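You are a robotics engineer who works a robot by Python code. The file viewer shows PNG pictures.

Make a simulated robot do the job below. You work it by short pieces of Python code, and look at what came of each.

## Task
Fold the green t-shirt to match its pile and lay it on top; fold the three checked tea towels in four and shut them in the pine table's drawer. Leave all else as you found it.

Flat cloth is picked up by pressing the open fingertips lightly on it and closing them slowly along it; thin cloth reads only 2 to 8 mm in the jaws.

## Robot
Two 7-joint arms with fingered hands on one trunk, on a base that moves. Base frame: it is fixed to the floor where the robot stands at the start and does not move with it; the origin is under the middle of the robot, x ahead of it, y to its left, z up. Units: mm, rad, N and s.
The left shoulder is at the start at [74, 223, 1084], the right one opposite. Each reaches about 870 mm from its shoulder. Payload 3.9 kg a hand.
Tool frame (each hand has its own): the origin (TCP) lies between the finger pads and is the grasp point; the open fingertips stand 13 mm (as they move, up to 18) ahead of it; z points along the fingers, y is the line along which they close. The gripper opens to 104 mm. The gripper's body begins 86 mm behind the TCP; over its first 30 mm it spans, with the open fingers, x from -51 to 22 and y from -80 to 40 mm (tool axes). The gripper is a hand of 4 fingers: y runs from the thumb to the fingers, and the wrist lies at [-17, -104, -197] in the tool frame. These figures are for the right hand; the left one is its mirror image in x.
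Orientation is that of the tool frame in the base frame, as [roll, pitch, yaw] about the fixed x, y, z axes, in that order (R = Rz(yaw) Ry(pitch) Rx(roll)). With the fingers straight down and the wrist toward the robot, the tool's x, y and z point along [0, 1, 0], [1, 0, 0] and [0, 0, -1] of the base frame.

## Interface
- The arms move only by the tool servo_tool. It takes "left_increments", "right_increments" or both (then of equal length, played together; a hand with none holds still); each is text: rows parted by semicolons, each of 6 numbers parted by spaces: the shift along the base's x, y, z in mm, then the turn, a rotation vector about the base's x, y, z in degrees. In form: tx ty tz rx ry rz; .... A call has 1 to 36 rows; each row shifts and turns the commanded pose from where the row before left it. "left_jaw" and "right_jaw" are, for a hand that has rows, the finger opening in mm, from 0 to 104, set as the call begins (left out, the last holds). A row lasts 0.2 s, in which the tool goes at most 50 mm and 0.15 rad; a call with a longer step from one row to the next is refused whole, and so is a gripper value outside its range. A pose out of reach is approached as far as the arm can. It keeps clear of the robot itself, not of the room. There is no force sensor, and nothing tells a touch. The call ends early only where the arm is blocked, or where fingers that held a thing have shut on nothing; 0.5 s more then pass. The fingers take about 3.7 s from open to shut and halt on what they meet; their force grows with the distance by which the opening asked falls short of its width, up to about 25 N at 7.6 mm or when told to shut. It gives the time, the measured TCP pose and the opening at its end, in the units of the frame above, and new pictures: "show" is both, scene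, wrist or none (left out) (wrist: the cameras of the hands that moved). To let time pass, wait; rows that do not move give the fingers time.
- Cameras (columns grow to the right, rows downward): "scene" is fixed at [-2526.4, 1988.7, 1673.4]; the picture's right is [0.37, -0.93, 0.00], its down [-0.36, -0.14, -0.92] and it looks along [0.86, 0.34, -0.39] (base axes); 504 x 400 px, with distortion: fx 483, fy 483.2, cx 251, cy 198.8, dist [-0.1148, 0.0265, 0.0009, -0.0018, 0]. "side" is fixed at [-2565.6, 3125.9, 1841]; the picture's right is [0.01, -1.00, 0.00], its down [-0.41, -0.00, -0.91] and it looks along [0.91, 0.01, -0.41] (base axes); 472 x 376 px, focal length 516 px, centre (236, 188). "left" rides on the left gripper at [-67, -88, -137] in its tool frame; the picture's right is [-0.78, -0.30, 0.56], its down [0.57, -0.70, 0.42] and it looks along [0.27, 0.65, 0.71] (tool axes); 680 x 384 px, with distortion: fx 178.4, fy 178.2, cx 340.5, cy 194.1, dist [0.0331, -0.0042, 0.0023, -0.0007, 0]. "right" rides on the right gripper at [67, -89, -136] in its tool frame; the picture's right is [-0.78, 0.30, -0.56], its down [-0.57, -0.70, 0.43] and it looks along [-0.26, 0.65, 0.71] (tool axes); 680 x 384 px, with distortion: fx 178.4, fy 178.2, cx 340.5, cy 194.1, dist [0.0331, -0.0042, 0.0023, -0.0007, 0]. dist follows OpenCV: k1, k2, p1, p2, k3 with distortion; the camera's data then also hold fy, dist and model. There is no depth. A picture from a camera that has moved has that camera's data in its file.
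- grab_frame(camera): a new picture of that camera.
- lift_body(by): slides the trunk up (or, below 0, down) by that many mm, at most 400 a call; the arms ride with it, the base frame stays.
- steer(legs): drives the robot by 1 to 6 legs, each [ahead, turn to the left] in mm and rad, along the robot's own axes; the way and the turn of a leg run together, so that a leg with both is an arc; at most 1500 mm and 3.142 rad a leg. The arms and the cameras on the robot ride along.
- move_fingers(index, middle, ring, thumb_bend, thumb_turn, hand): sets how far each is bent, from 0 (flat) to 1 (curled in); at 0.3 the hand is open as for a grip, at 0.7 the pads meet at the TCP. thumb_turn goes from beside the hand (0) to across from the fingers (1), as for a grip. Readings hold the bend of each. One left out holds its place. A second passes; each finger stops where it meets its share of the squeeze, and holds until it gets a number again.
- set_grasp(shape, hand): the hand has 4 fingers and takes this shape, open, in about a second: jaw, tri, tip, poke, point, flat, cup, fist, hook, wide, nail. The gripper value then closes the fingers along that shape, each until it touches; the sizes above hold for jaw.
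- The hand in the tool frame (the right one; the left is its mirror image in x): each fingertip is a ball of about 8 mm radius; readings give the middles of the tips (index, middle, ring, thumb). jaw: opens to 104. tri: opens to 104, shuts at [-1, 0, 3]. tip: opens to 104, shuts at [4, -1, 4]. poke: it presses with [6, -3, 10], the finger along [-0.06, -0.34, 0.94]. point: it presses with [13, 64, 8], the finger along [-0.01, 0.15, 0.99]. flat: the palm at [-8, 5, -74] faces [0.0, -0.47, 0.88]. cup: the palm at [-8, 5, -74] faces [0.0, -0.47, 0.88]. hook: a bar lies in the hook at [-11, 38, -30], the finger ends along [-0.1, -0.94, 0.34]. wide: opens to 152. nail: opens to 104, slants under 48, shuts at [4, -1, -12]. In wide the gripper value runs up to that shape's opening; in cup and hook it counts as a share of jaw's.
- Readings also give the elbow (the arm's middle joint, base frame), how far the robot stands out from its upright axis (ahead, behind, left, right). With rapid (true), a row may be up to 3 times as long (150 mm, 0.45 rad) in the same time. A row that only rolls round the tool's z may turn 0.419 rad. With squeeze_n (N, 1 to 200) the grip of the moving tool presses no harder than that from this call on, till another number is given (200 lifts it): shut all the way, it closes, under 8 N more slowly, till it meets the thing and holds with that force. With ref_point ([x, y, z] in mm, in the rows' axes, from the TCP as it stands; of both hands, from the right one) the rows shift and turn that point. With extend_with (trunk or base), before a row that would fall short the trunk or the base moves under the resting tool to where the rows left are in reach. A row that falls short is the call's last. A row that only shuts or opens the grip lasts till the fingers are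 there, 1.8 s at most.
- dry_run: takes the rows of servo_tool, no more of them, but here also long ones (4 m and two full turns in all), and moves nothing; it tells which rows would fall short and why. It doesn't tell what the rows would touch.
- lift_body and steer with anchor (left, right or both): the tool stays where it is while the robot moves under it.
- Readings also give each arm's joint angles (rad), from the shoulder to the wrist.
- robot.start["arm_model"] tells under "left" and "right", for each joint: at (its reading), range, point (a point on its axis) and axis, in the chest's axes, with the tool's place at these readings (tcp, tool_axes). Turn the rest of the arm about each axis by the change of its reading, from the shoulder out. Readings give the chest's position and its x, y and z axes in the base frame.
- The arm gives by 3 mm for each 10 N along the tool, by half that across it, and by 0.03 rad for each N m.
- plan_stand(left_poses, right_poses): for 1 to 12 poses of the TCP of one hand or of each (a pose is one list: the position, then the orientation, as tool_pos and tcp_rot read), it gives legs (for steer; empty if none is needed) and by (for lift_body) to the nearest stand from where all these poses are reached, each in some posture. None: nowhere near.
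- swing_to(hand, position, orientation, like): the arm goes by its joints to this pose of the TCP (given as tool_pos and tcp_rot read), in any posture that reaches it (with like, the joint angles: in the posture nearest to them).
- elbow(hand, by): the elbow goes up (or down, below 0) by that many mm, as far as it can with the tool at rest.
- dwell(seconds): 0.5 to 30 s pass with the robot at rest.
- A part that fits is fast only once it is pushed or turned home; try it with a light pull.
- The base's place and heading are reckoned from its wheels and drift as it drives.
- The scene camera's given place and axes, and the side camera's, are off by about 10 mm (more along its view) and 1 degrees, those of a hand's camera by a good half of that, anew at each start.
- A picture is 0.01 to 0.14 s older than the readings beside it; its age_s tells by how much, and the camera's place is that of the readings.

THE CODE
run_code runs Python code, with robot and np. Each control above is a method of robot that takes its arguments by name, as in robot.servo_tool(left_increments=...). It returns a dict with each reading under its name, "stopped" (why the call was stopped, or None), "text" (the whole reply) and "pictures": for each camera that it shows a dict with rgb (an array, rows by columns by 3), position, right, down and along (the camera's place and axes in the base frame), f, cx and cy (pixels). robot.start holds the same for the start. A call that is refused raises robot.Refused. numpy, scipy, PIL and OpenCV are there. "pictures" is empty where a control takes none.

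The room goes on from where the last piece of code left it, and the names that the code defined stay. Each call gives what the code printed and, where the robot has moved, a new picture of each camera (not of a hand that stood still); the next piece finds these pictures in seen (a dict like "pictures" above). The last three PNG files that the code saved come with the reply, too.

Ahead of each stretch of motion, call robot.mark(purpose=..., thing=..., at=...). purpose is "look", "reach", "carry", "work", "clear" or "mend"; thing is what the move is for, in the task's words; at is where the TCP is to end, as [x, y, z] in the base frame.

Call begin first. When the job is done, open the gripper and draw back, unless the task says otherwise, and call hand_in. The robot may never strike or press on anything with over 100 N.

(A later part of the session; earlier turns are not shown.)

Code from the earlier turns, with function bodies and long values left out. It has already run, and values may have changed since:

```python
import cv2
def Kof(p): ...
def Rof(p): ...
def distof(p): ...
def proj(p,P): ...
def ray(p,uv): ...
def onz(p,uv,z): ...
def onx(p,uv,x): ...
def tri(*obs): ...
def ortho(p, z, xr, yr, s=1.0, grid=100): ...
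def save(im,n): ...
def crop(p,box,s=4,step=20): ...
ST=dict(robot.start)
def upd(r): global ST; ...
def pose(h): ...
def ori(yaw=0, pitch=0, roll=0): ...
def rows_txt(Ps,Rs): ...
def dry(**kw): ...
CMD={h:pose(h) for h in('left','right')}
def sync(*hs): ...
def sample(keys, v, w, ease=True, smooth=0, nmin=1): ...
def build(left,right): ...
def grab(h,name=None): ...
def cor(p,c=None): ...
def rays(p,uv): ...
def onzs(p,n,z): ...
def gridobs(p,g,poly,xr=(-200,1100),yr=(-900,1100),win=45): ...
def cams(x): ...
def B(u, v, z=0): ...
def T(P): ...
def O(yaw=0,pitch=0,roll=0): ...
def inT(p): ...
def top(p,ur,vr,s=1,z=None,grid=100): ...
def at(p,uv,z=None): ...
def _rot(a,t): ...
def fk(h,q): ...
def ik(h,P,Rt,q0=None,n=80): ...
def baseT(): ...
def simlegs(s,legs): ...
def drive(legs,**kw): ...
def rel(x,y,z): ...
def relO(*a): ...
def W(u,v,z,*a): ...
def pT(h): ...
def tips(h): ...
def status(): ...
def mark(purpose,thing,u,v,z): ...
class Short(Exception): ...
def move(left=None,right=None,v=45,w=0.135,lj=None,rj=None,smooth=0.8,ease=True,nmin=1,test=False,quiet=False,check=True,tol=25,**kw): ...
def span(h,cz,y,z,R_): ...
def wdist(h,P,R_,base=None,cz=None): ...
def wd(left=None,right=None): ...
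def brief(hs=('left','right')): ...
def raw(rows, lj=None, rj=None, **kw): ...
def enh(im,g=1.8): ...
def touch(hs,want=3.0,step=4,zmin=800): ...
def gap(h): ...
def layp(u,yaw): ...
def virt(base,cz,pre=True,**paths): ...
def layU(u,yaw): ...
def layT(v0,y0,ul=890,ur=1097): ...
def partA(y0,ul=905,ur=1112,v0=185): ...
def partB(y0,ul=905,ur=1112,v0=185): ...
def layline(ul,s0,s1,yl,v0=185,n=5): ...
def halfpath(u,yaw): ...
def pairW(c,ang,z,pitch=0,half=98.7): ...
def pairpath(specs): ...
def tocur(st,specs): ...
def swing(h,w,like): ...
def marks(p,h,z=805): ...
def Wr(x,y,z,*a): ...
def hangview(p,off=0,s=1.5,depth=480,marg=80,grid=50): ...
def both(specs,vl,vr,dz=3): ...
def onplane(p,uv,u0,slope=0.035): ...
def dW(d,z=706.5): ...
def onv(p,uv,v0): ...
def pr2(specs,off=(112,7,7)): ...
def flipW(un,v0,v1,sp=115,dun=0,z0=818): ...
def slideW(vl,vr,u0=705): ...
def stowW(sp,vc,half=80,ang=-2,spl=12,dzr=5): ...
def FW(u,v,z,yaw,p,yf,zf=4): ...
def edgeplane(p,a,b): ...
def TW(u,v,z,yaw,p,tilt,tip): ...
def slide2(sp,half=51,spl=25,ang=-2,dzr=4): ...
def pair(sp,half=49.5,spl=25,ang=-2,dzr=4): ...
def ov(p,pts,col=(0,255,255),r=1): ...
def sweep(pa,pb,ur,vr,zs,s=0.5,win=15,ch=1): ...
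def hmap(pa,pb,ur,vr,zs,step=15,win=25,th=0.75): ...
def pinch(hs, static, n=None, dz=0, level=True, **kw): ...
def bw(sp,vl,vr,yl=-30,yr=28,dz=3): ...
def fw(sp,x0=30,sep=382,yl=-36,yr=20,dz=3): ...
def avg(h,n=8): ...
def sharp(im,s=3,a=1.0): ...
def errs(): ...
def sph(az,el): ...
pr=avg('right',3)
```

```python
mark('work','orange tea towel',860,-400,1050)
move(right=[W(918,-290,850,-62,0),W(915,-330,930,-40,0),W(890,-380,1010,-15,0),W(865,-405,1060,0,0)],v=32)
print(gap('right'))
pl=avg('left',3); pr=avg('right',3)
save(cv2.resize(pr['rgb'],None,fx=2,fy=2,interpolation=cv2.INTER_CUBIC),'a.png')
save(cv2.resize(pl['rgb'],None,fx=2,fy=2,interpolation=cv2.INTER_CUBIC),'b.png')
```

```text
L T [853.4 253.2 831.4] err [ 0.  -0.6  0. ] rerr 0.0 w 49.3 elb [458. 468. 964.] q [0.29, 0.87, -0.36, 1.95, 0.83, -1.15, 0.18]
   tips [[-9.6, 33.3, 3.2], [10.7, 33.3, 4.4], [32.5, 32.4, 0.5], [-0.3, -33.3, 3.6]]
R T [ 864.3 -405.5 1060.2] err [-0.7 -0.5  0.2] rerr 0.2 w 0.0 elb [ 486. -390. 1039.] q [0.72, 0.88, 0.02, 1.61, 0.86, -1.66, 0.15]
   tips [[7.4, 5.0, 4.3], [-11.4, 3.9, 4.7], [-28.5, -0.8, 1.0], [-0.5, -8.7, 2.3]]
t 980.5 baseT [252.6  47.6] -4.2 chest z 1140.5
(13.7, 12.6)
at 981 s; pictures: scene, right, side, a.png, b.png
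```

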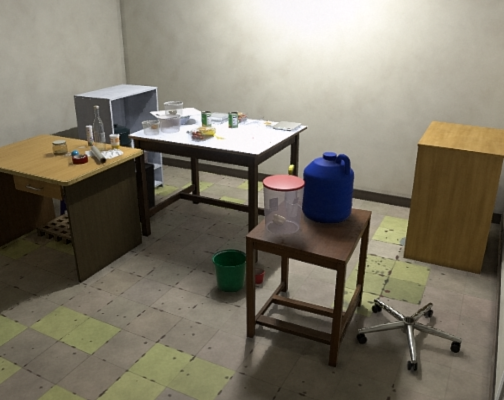

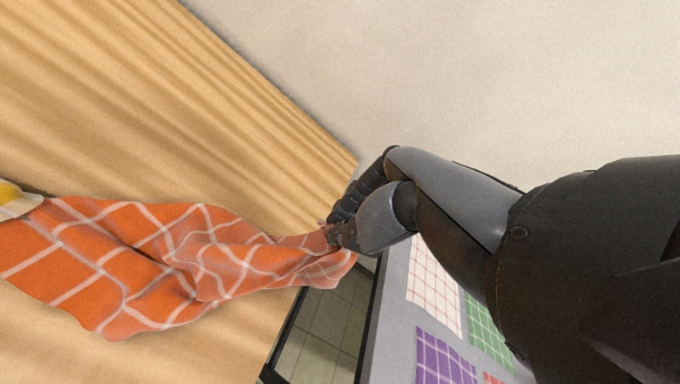

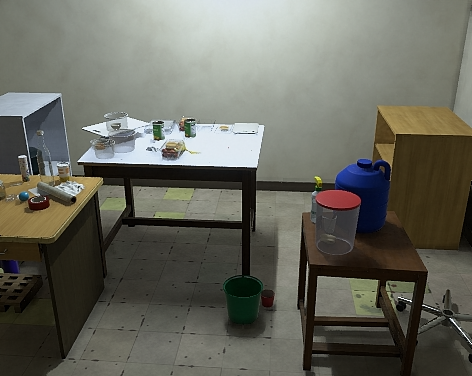

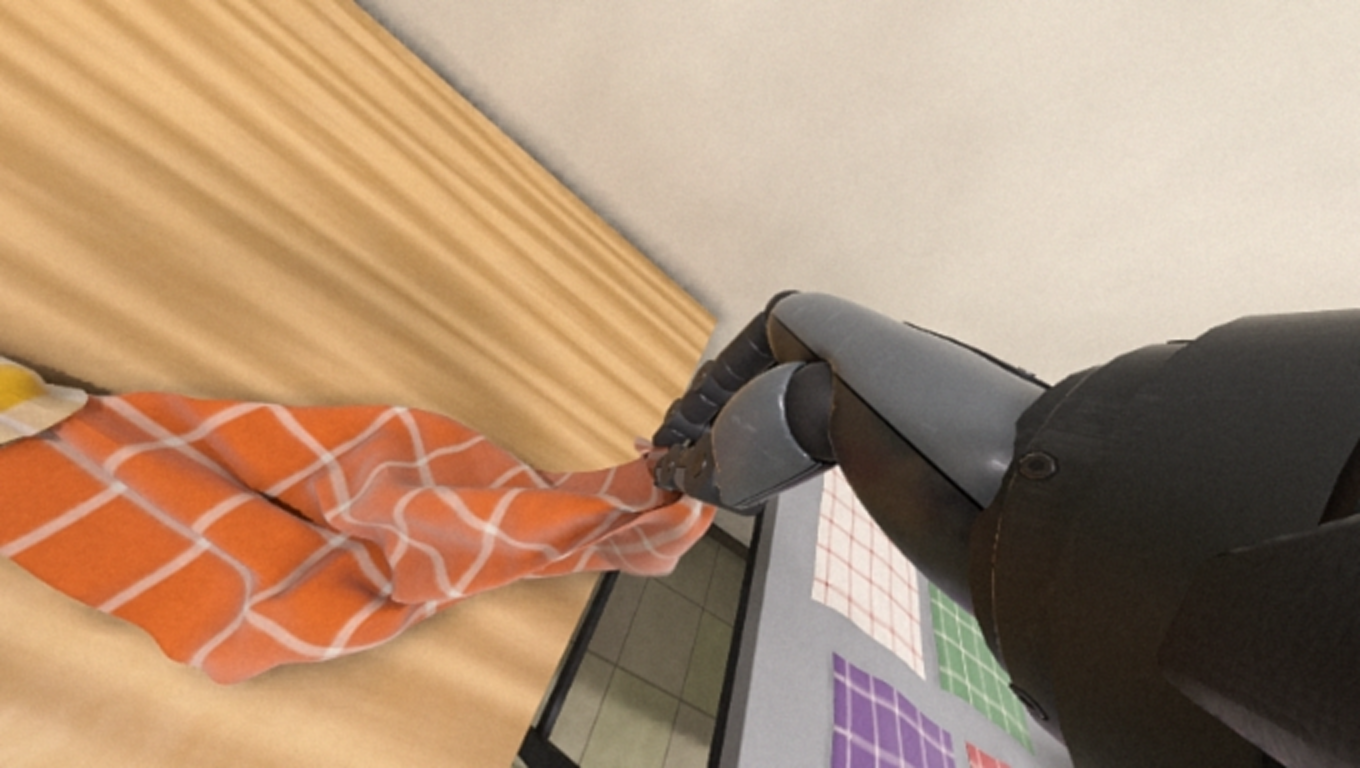

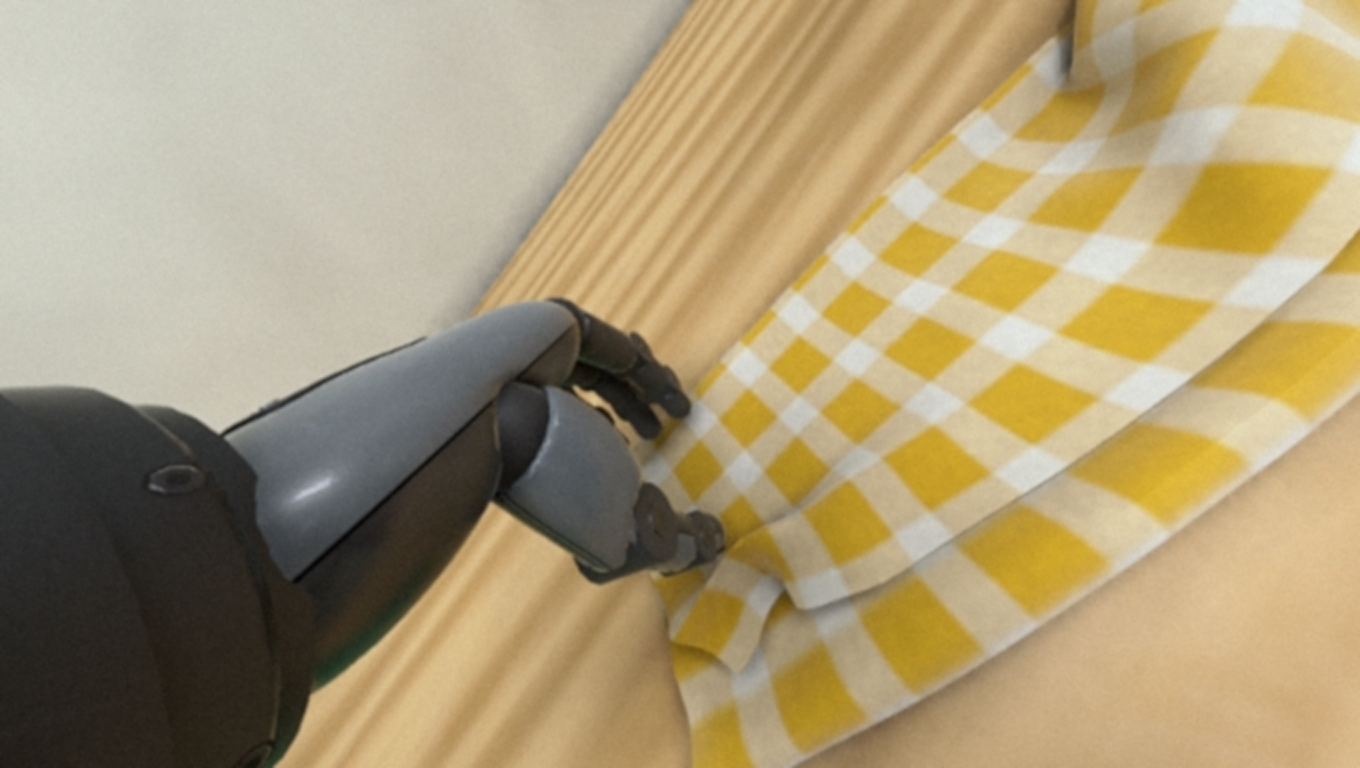

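```python
mark('work','yellow tea towel',738,455,815)
move(left=[W(855,248,816,-30,0)],v=12,quiet=True)
touch(['left'],want=2.8)
z=CMD['left'][0][2]
move(left=[W(850,280,z,-24,0),W(815,345,z,-14,0),W(770,410,z,-4,0),W(742,455,z,0,0)],right=[W(865,-400,1060,0,0),W(860,-365,1062,0,0),W(852,-315,1065,0,0),W(845,-280,1068,0,0)],v=22)
brief()
pl=avg('left',3); pr=avg('right',3)
save(cv2.resize(pr['rgb'],None,fx=2,fy=2,interpolation=cv2.INTER_CUBIC),'a.png')
save(cv2.resize(pl['rgb'],None,fx=2,fy=2,interpolation=cv2.INTER_CUBIC),'b.png')
```

```text
L cmd z 812.0 err [ 0.2 -1.2  3.1] rot [-0.2 -0.5  0.1] w 49.3 tips [[-9.8, 32.2, 4.3], [11.6, 32.4, 3.7], [32.5, 32.4, 0.5], [-0.3, -33.3, 3.6]] [0.51, 0.51, 0.51, 0.51, 1.0]
L T [743.2 453.5 816.3] err [ 1.2 -1.5  4.3] rerr 0.6 w 50.2 elb [289. 507. 982.] q [-0.39, 0.95, 0.16, 2.16, 0.72, -1.05, 0.4]
   tips [[-9.8, 32.2, 4.3], [11.6, 32.4, 3.7], [32.5, 32.4, 0.5], [0.2, -34.4, 2.2]]
R T [ 845.3 -279.6 1068.5] err [0.3 0.4 0.5] rerr 0.3 w 0.0 elb [ 500. -367. 1020.] q [0.73, 0.78, -0.1, 1.89, 0.79, -1.78, 0.44]
   tips [[7.4, 5.0, 4.3], [-11.4, 3.9, 4.7], [-28.5, -0.8, 1.0], [-0.5, -8.7, 2.3]]
t 986.1 baseT [252.6  47.6] -4.2 chest z 1140.2
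L cmd z 812.0 err [ 1.2 -1.5  4.3] rot [-0.2 -0.6 -0.1] w 50.2 tips [[-9.8, 32.2, 4.3], [11.6, 32.4, 3.7], [32.5, 32.4, 0.5], [0.2, -34.4, 2.2]] [0.51, 0.51, 0.51, 0.5, 1.0]
R cmd z 1068.0 err [0.3 0.4 0.5] rot [0.1 0.2 0.2] w 0.0 tips [[7.4, 5.0, 4.3], [-11.4, 3.9, 4.7], [-28.5, -0.8, 1.0], [-0.5, -8.7, 2.3]] [0.7, 0.71, 0.72, 0.7, 1.0]
at 986 s; pictures: scene, right, left, side, a.png, b.png
```

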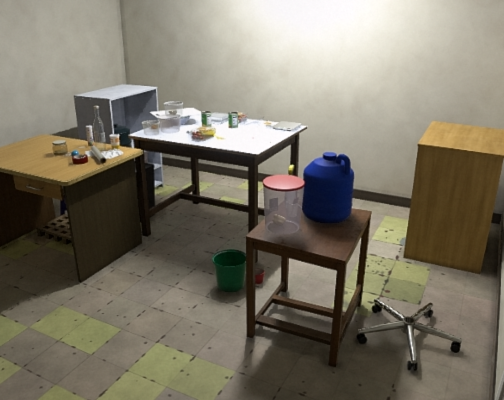

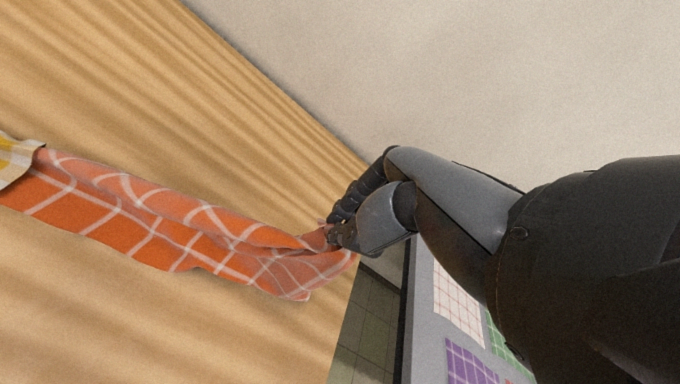

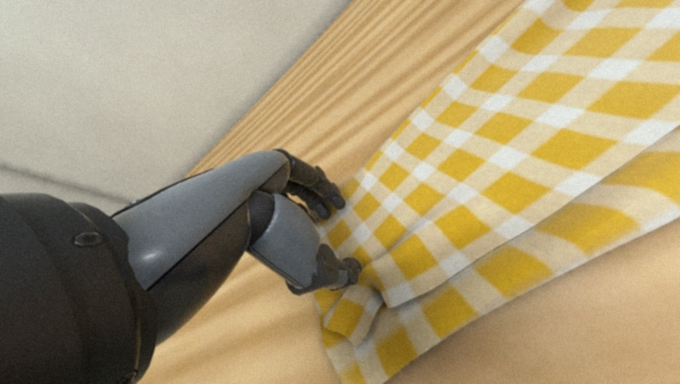

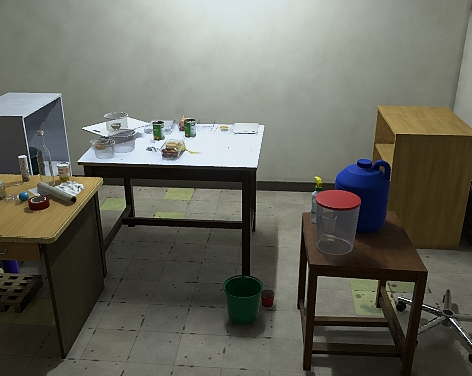

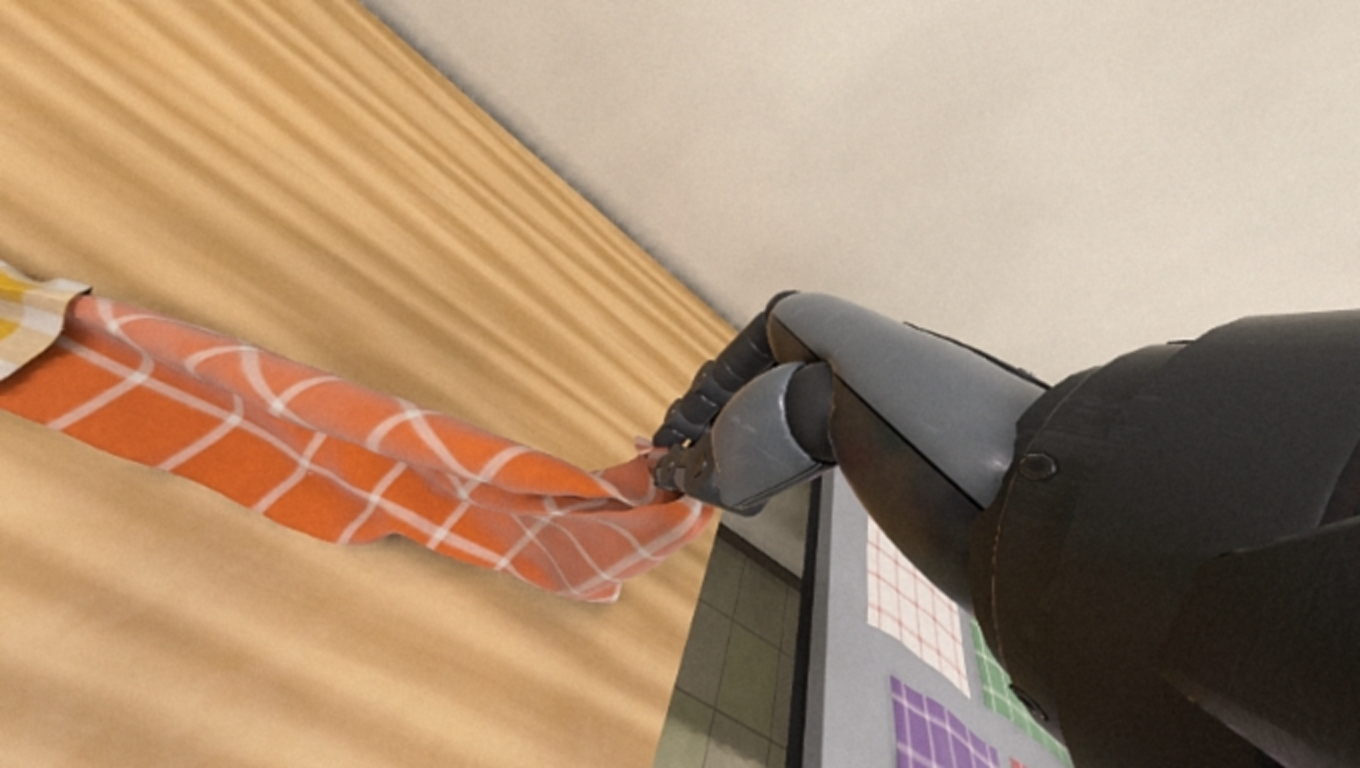

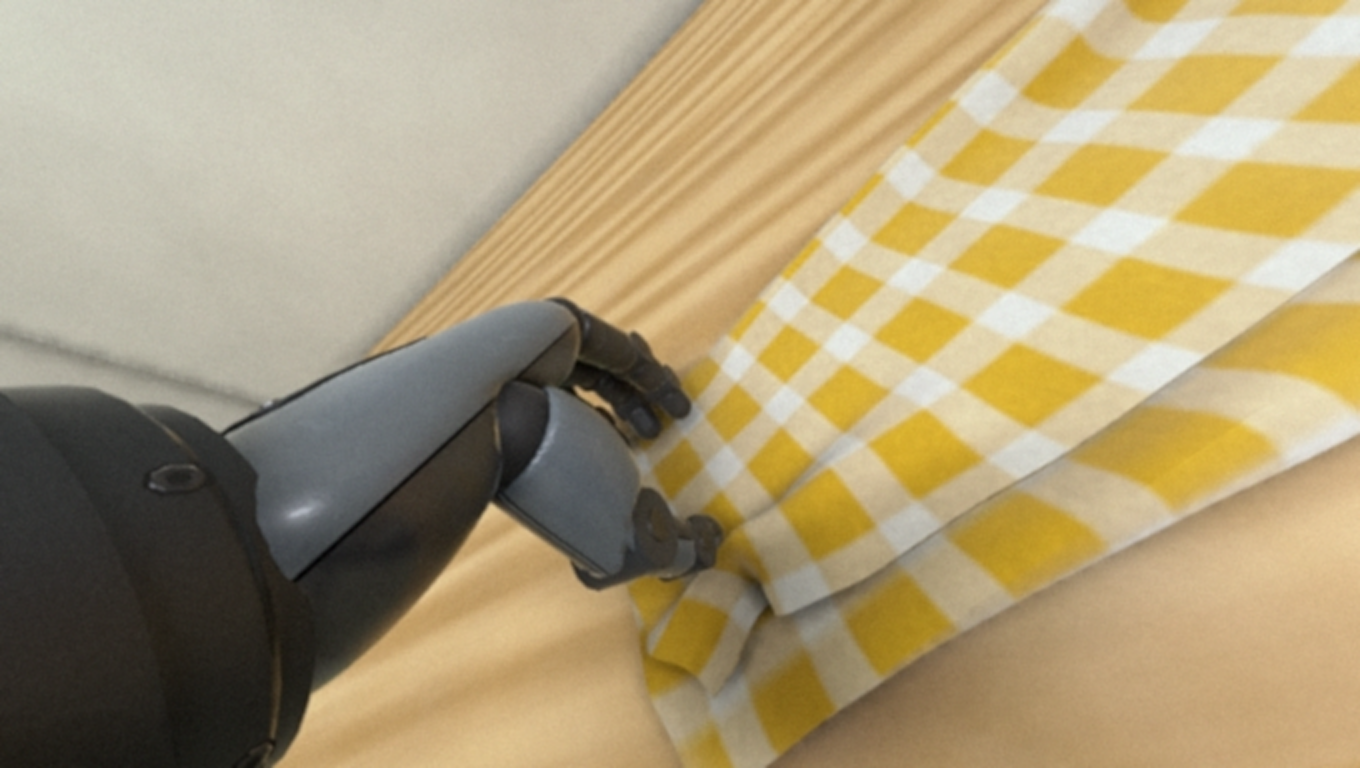

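```python
mark('reach','orange tea towel corner',880,150,1000)
move(left=[W(742,455,835,0,0),W(760,420,900,-5,0),W(830,260,985,-20,0),W(880,170,1000,-30,0)],lj=62,v=40)
pl=avg('left',5); pr=avg('right',5)
save(cv2.resize(pl['rgb'],None,fx=2,fy=2,interpolation=cv2.INTER_CUBIC),'a.png')
save(top(pl,(600,1100),(-470,530),1.3,z=808,grid=50),'b.png')
```

```text
L T [879.4 169.1 999.7] err [-0.6 -0.9 -0.3] rerr 0.2 w 63.5 elb [ 558.  444. 1043.] q [0.78, 0.91, -0.48, 1.95, 1.01, -1.43, 0.43]
   tips [[-9.7, 39.4, 4.0], [11.3, 39.3, 4.3], [33.3, 38.8, 1.1], [-0.2, -39.9, 3.1]]
R T [ 845.8 -279.  1068.3] err [0.8 1.  0.3] rerr 0.3 w 0.0 elb [ 500. -367. 1020.] q [0.73, 0.78, -0.1, 1.89, 0.79, -1.78, 0.44]
   tips [[7.4, 5.0, 4.3], [-11.4, 3.9, 4.7], [-28.5, -0.8, 1.0], [-0.5, -8.7, 2.3]]
t 989.3 baseT [252.5  47.6] -4.2 chest z 1140.4
at 989 s; pictures: scene, left, side, a.png, b.png
```

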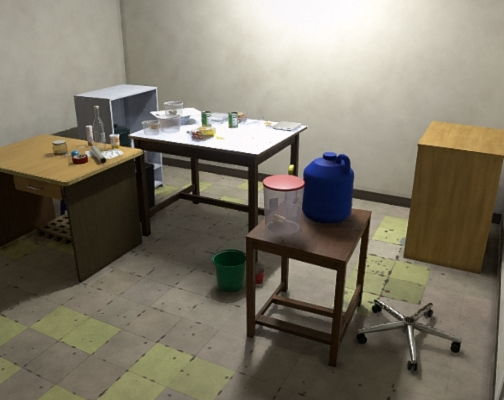

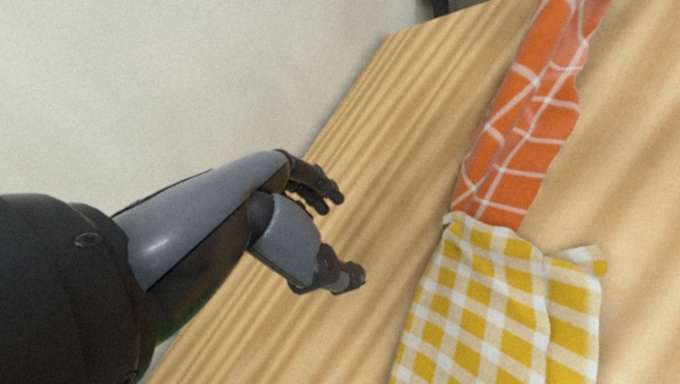

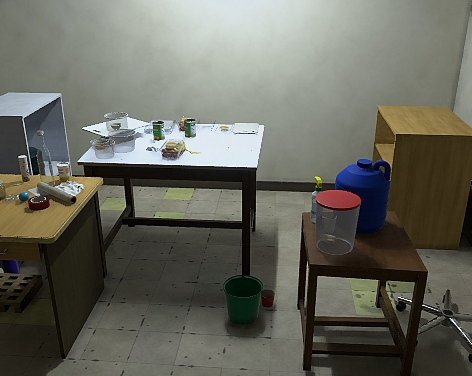

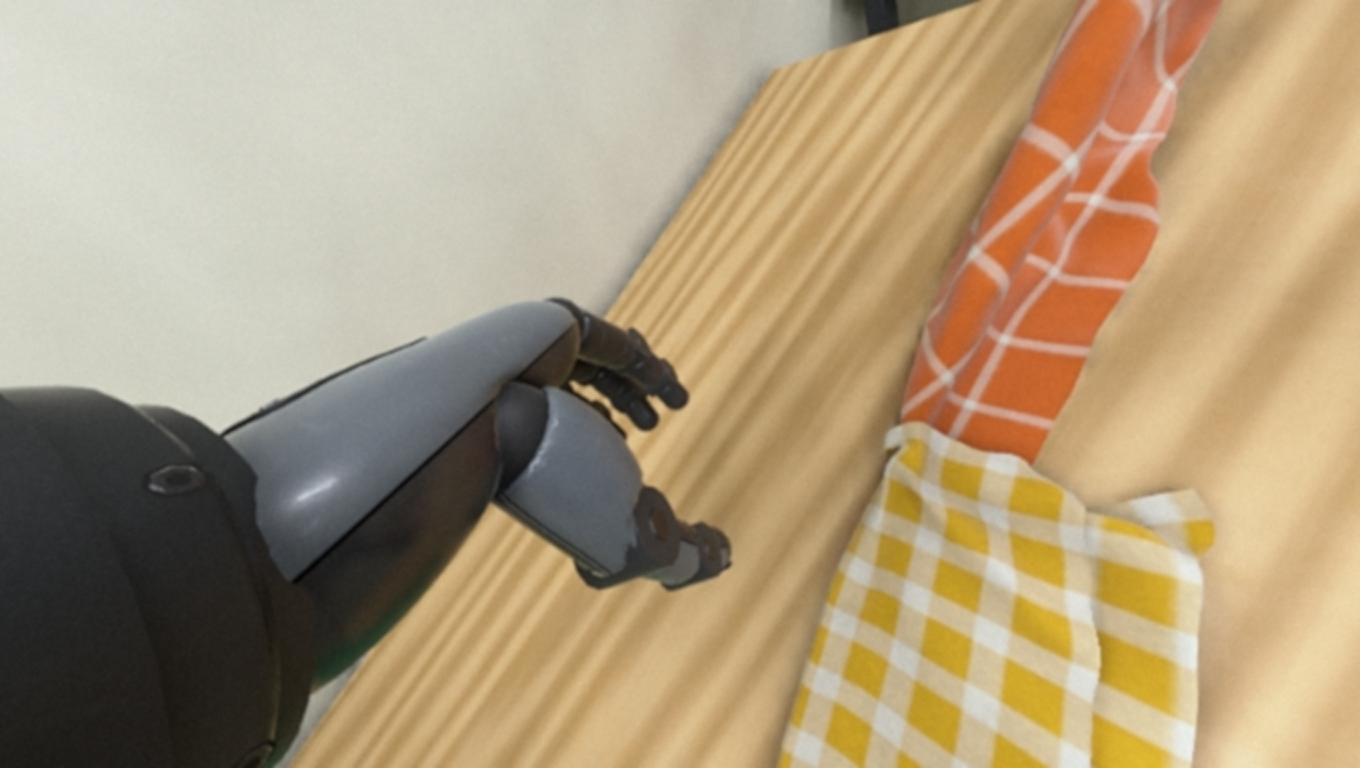

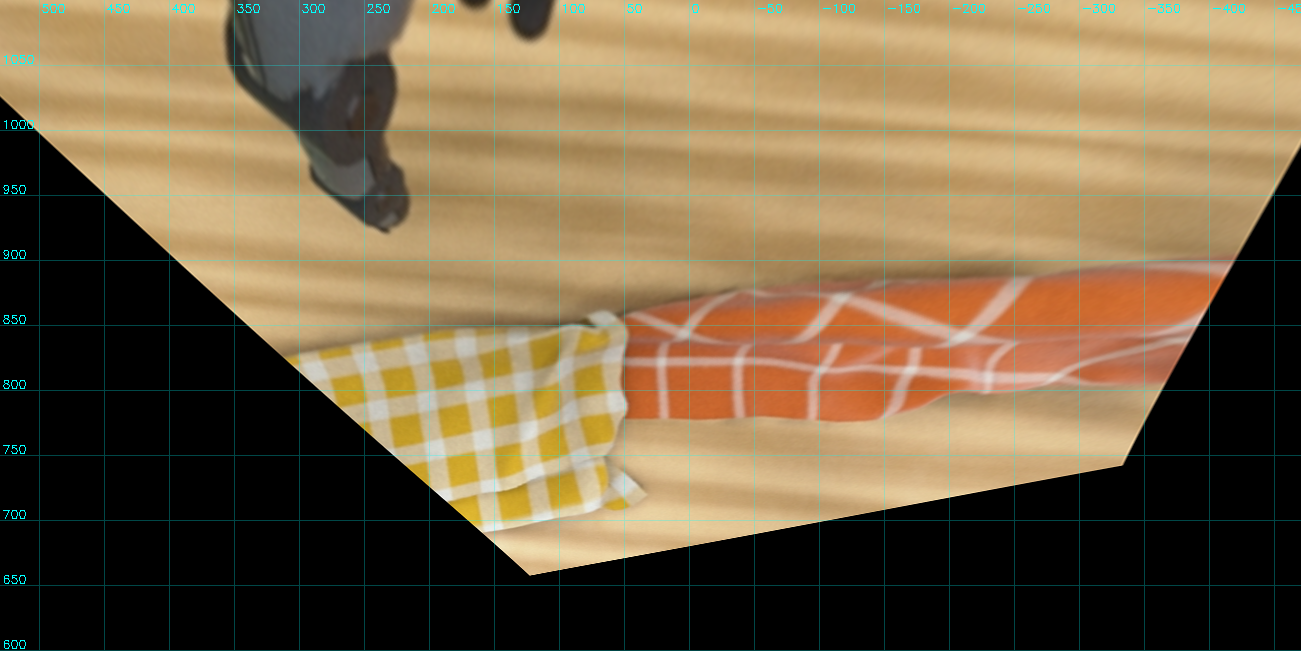

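```python
path=[W(850,-220,1150,10,5),W(855,-130,1225,20,12),W(860,-60,1265,35,20)]
move(right=path,test=True)
path2=[W(850,-220,1150,10,15),W(855,-130,1225,20,30),W(860,-60,1265,35,40)]
move(right=path2,test=True)
print(virt((252,48,-4),1260,pre=False,right=path))
print(ST['chest position'])
```

```text
9 rows: every row is in reach
9 rows: every row is in reach
every row is in reach
[256.4, 30.9, 1140.4]
at 989 s; pictures: scene, side
```

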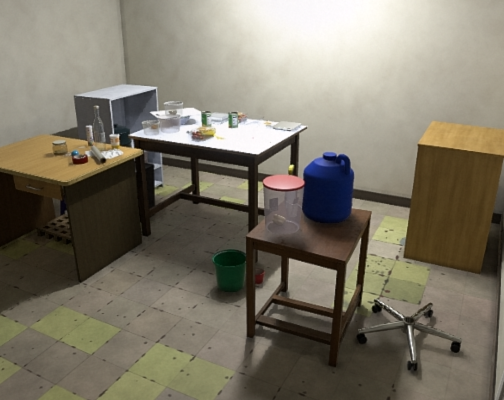

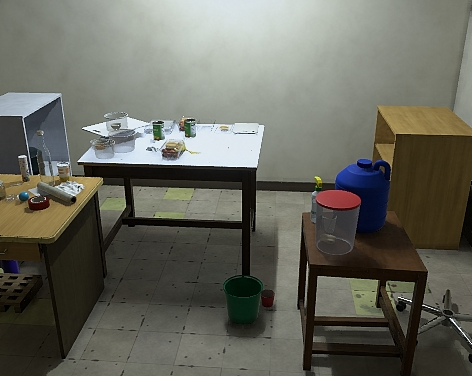

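```python
mark('work','orange tea towel',865,-70,1262)
move(right=[W(850,-220,1150,10,5),W(857,-135,1225,22,10),W(865,-70,1262,38,15)],left=[W(900,185,985,-35,3),W(925,200,960,-42,8),W(945,205,940,-48,12)],v=32)
upd(robot.dwell(seconds=0.8))
print(gap('right'))
pl=avg('left',5); pr=avg('right',5)
save(cv2.resize(pl['rgb'],None,fx=2,fy=2,interpolation=cv2.INTER_CUBIC),'a.png')
save(cv2.resize(pr['rgb'],None,fx=2,fy=2,interpolation=cv2.INTER_CUBIC),'b.png')
```

```text
L T [944.7 204.  939.6] err [-0.3 -1.  -0.4] rerr 0.4 w 63.5 elb [ 544.  443. 1017.] q [0.68, 0.86, -0.39, 1.66, 1.26, -1.09, -0.22]
   tips [[-9.7, 39.4, 4.0], [11.3, 39.3, 4.3], [33.3, 38.8, 1.1], [-0.2, -39.9, 3.1]]
R T [ 865.6  -70.4 1262.7] err [ 0.6 -0.4  0.7] rerr 0.2 w 0.0 elb [ 593. -286. 1132.] q [1.29, 0.61, -0.21, 1.67, 1.13, -1.68, 0.22]
   tips [[7.4, 5.0, 4.3], [-11.4, 3.9, 4.7], [-28.5, -0.8, 1.0], [-0.5, -8.7, 2.3]]
t 992.8 baseT [252.6  47.6] -4.2 chest z 1139.4
(13.7, 12.6)
at 994 s; pictures: scene, right, left, side, a.png, b.png
```

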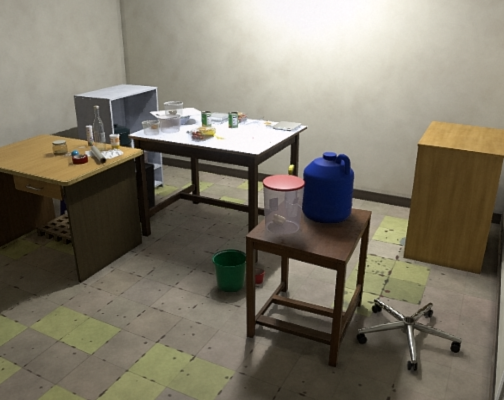

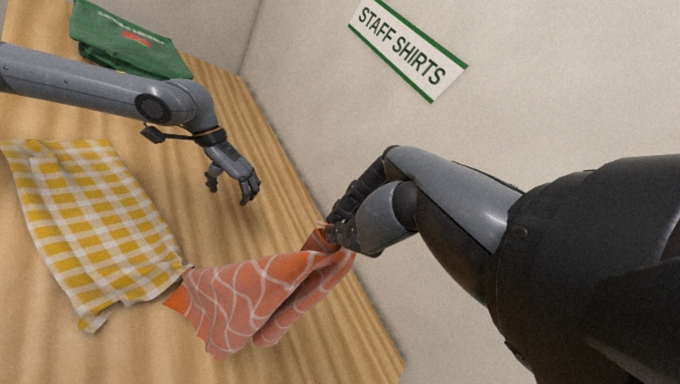

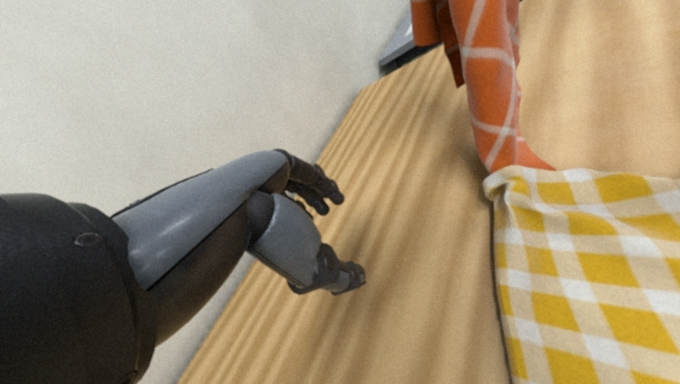

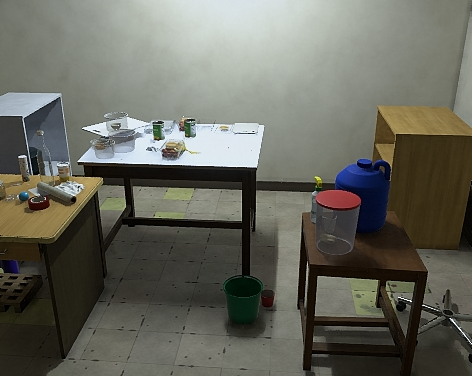

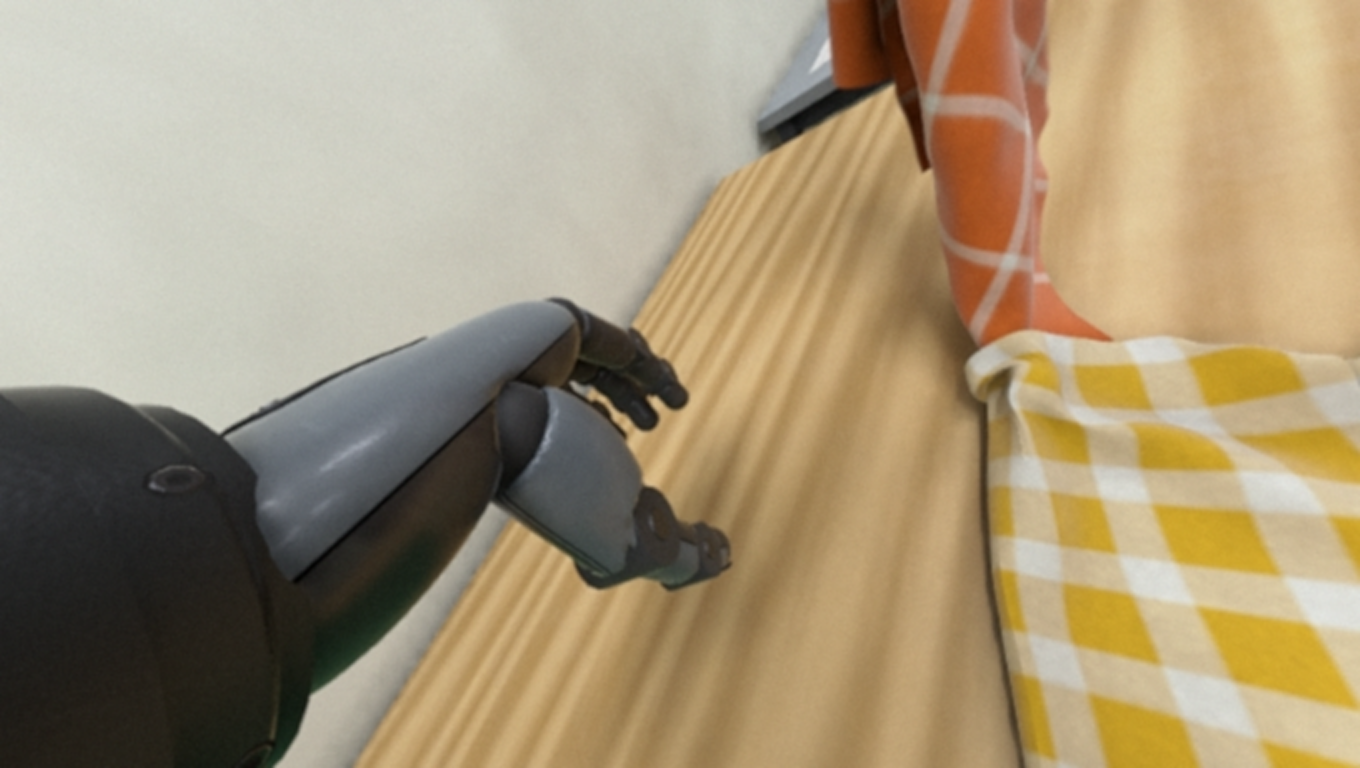

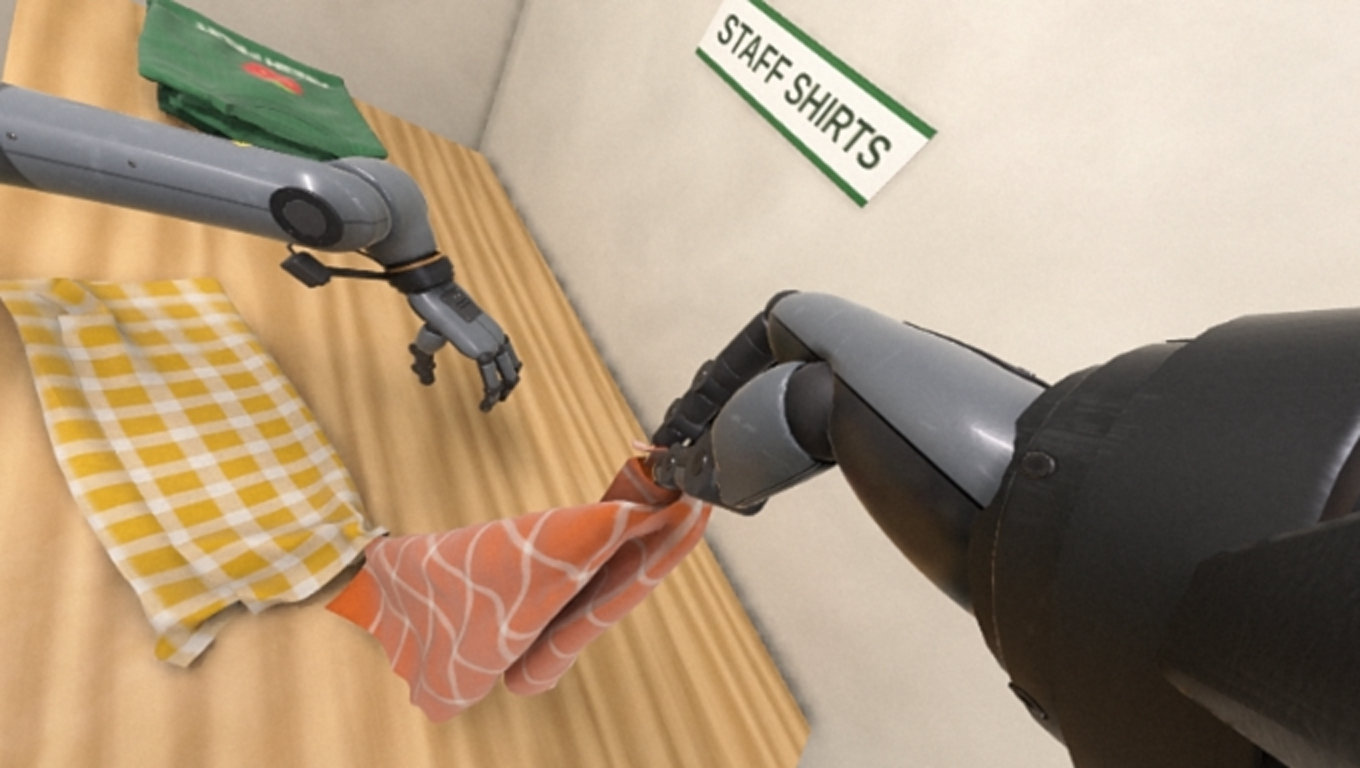

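```python
mark('work','orange tea towel',955,-50,1258)
R=[W(910,-60,1262,55,15),W(955,-50,1258,72,15)]
L=[W(965,215,945,-60,20),W(985,225,950,-72,28)]
if move(right=R,left=L,test=True):
    move(right=R,left=L,v=22)
    upd(robot.dwell(seconds=0.6))
    pl=avg('left',5); pr=avg('right',5)
    save(cv2.resize(pl['rgb'],None,fx=2,fy=2,interpolation=cv2.INTER_CUBIC),'a.png')
    save(cv2.resize(pr['rgb'],None,fx=2,fy=2,interpolation=cv2.INTER_CUBIC),'b.png')
```

```text
6 rows: right hand would fall short: row 6 (row 6: the arm is stretched; short by 4.0 mm and 0.017 rad; the last pose is in reach with the trunk moved by 50.0 mm; with extend_with the robot looks for a place from which the rows are in reach)
at 994 s; pictures: scene, side
```

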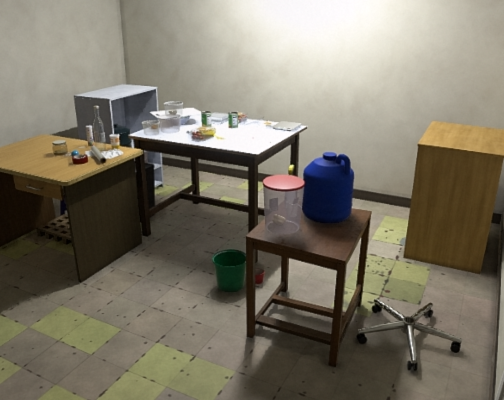

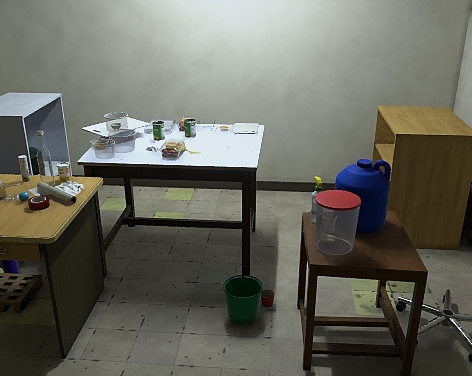

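```python
mark('work','orange tea towel',948,-50,1255)
R=[W(905,-60,1262,52,17),W(948,-50,1255,66,21)]
if move(right=R,left=L,test=True):
    move(right=R,left=L,v=22)
    upd(robot.dwell(seconds=0.6))
    pl=avg('left',5); pr=avg('right',5)
    save(cv2.resize(pl['rgb'],None,fx=2,fy=2,interpolation=cv2.INTER_CUBIC),'a.png')
    save(cv2.resize(pr['rgb'],None,fx=2,fy=2,interpolation=cv2.INTER_CUBIC),'b.png')
```

```text
6 rows: every row is in reach
L T [985.  224.  950.1] err [-0.  -1.   0.1] rerr 0.1 w 63.5 elb [ 593.  395. 1041.] q [0.9, 0.71, -0.21, 1.02, 1.77, -1.33, -1.09]
   tips [[-9.7, 39.4, 4.0], [11.3, 39.3, 4.3], [33.3, 38.8, 1.1], [-0.2, -39.9, 3.1]]
R T [ 948.1  -49.9 1255.7] err [0.1 0.1 0.7] rerr 0.3 w 0.0 elb [ 610. -230. 1194.] q [1.55, 0.48, -0.17, 0.93, 1.4, -1.57, -0.53]
   tips [[6.4, 4.7, 5.3], [-11.4, 3.9, 4.7], [-28.5, -0.8, 1.0], [-0.5, -8.7, 2.3]]
t 995.5 baseT [252.5  47.6] -4.2 chest z 1139.4
at 996 s; pictures: scene, right, left, side, a.png, b.png
```

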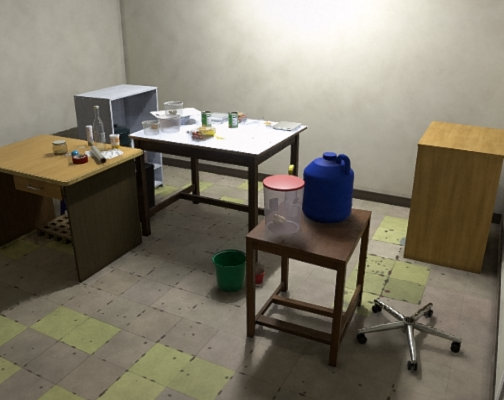

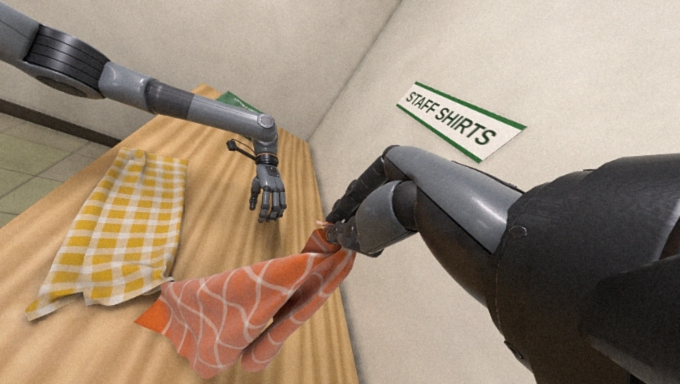

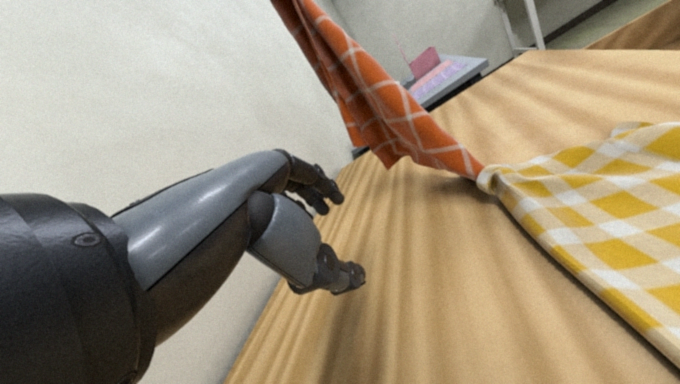

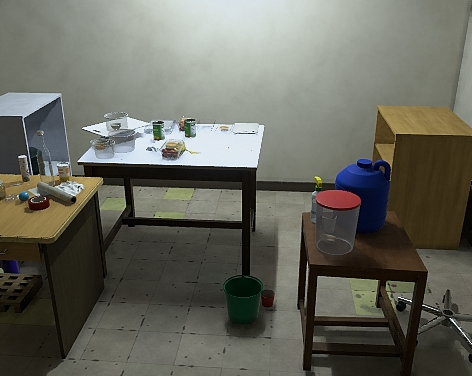

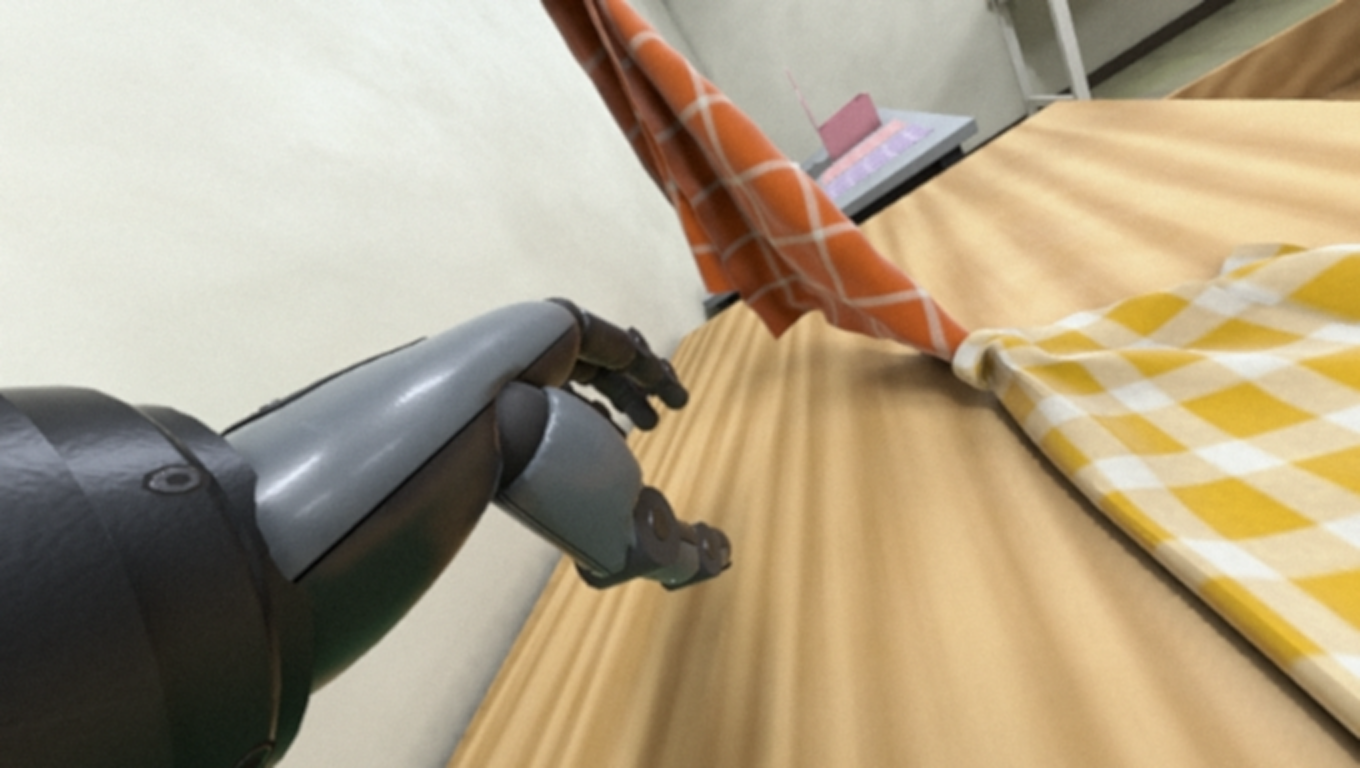

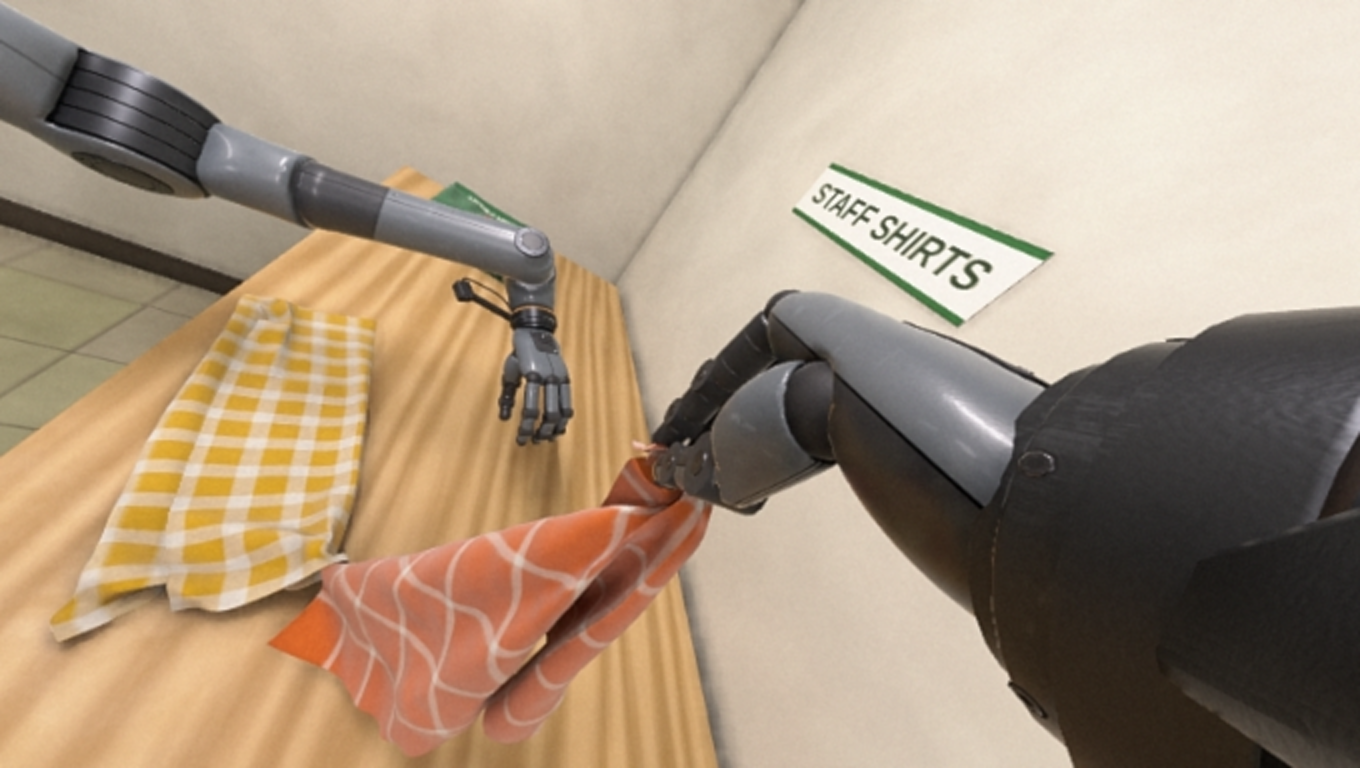

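```python
pl=avg('left',8)
save(sharp(enh(crop(pl,(260,0,500,200),5),1.3),5),'a.png')
q=inT(pl); d=ray(q,(390,168)); print(q['position'],d)
K=pT('right')
for t in range(380,560,20):
    X=q['position']+d*t; print(t,X,np.linalg.norm(X-K).round(),np.linalg.norm(X-[850,55,825]).round())
print(tri((inT(pl),(484,168)),(inT(pr),(168,282))))
```

```text
[ 880.7  330.  1028.9] [ 0.3 -0.9 -0.4]
380 [978.6  -7.  883.4] 376.0 154.0
400 [983.8 -24.8 875.7] 382.0 164.0
420 [989.  -42.5 868. ] 389.0 175.0
440 [994.1 -60.3 860.4] 398.0 188.0
460 [999.3 -78.  852.7] 407.0 202.0
480 [1004.4  -95.7  845.1] 417.0 217.0
500 [1009.6 -113.5  837.4] 427.0 232.0
520 [1014.7 -131.2  829.7] 438.0 249.0
540 [1019.9 -149.   822.1] 450.0 265.0
(array([854.1,  75.3, 853.3]), array([0.3, 0.3]))
at 998 s; pictures: a.png
```

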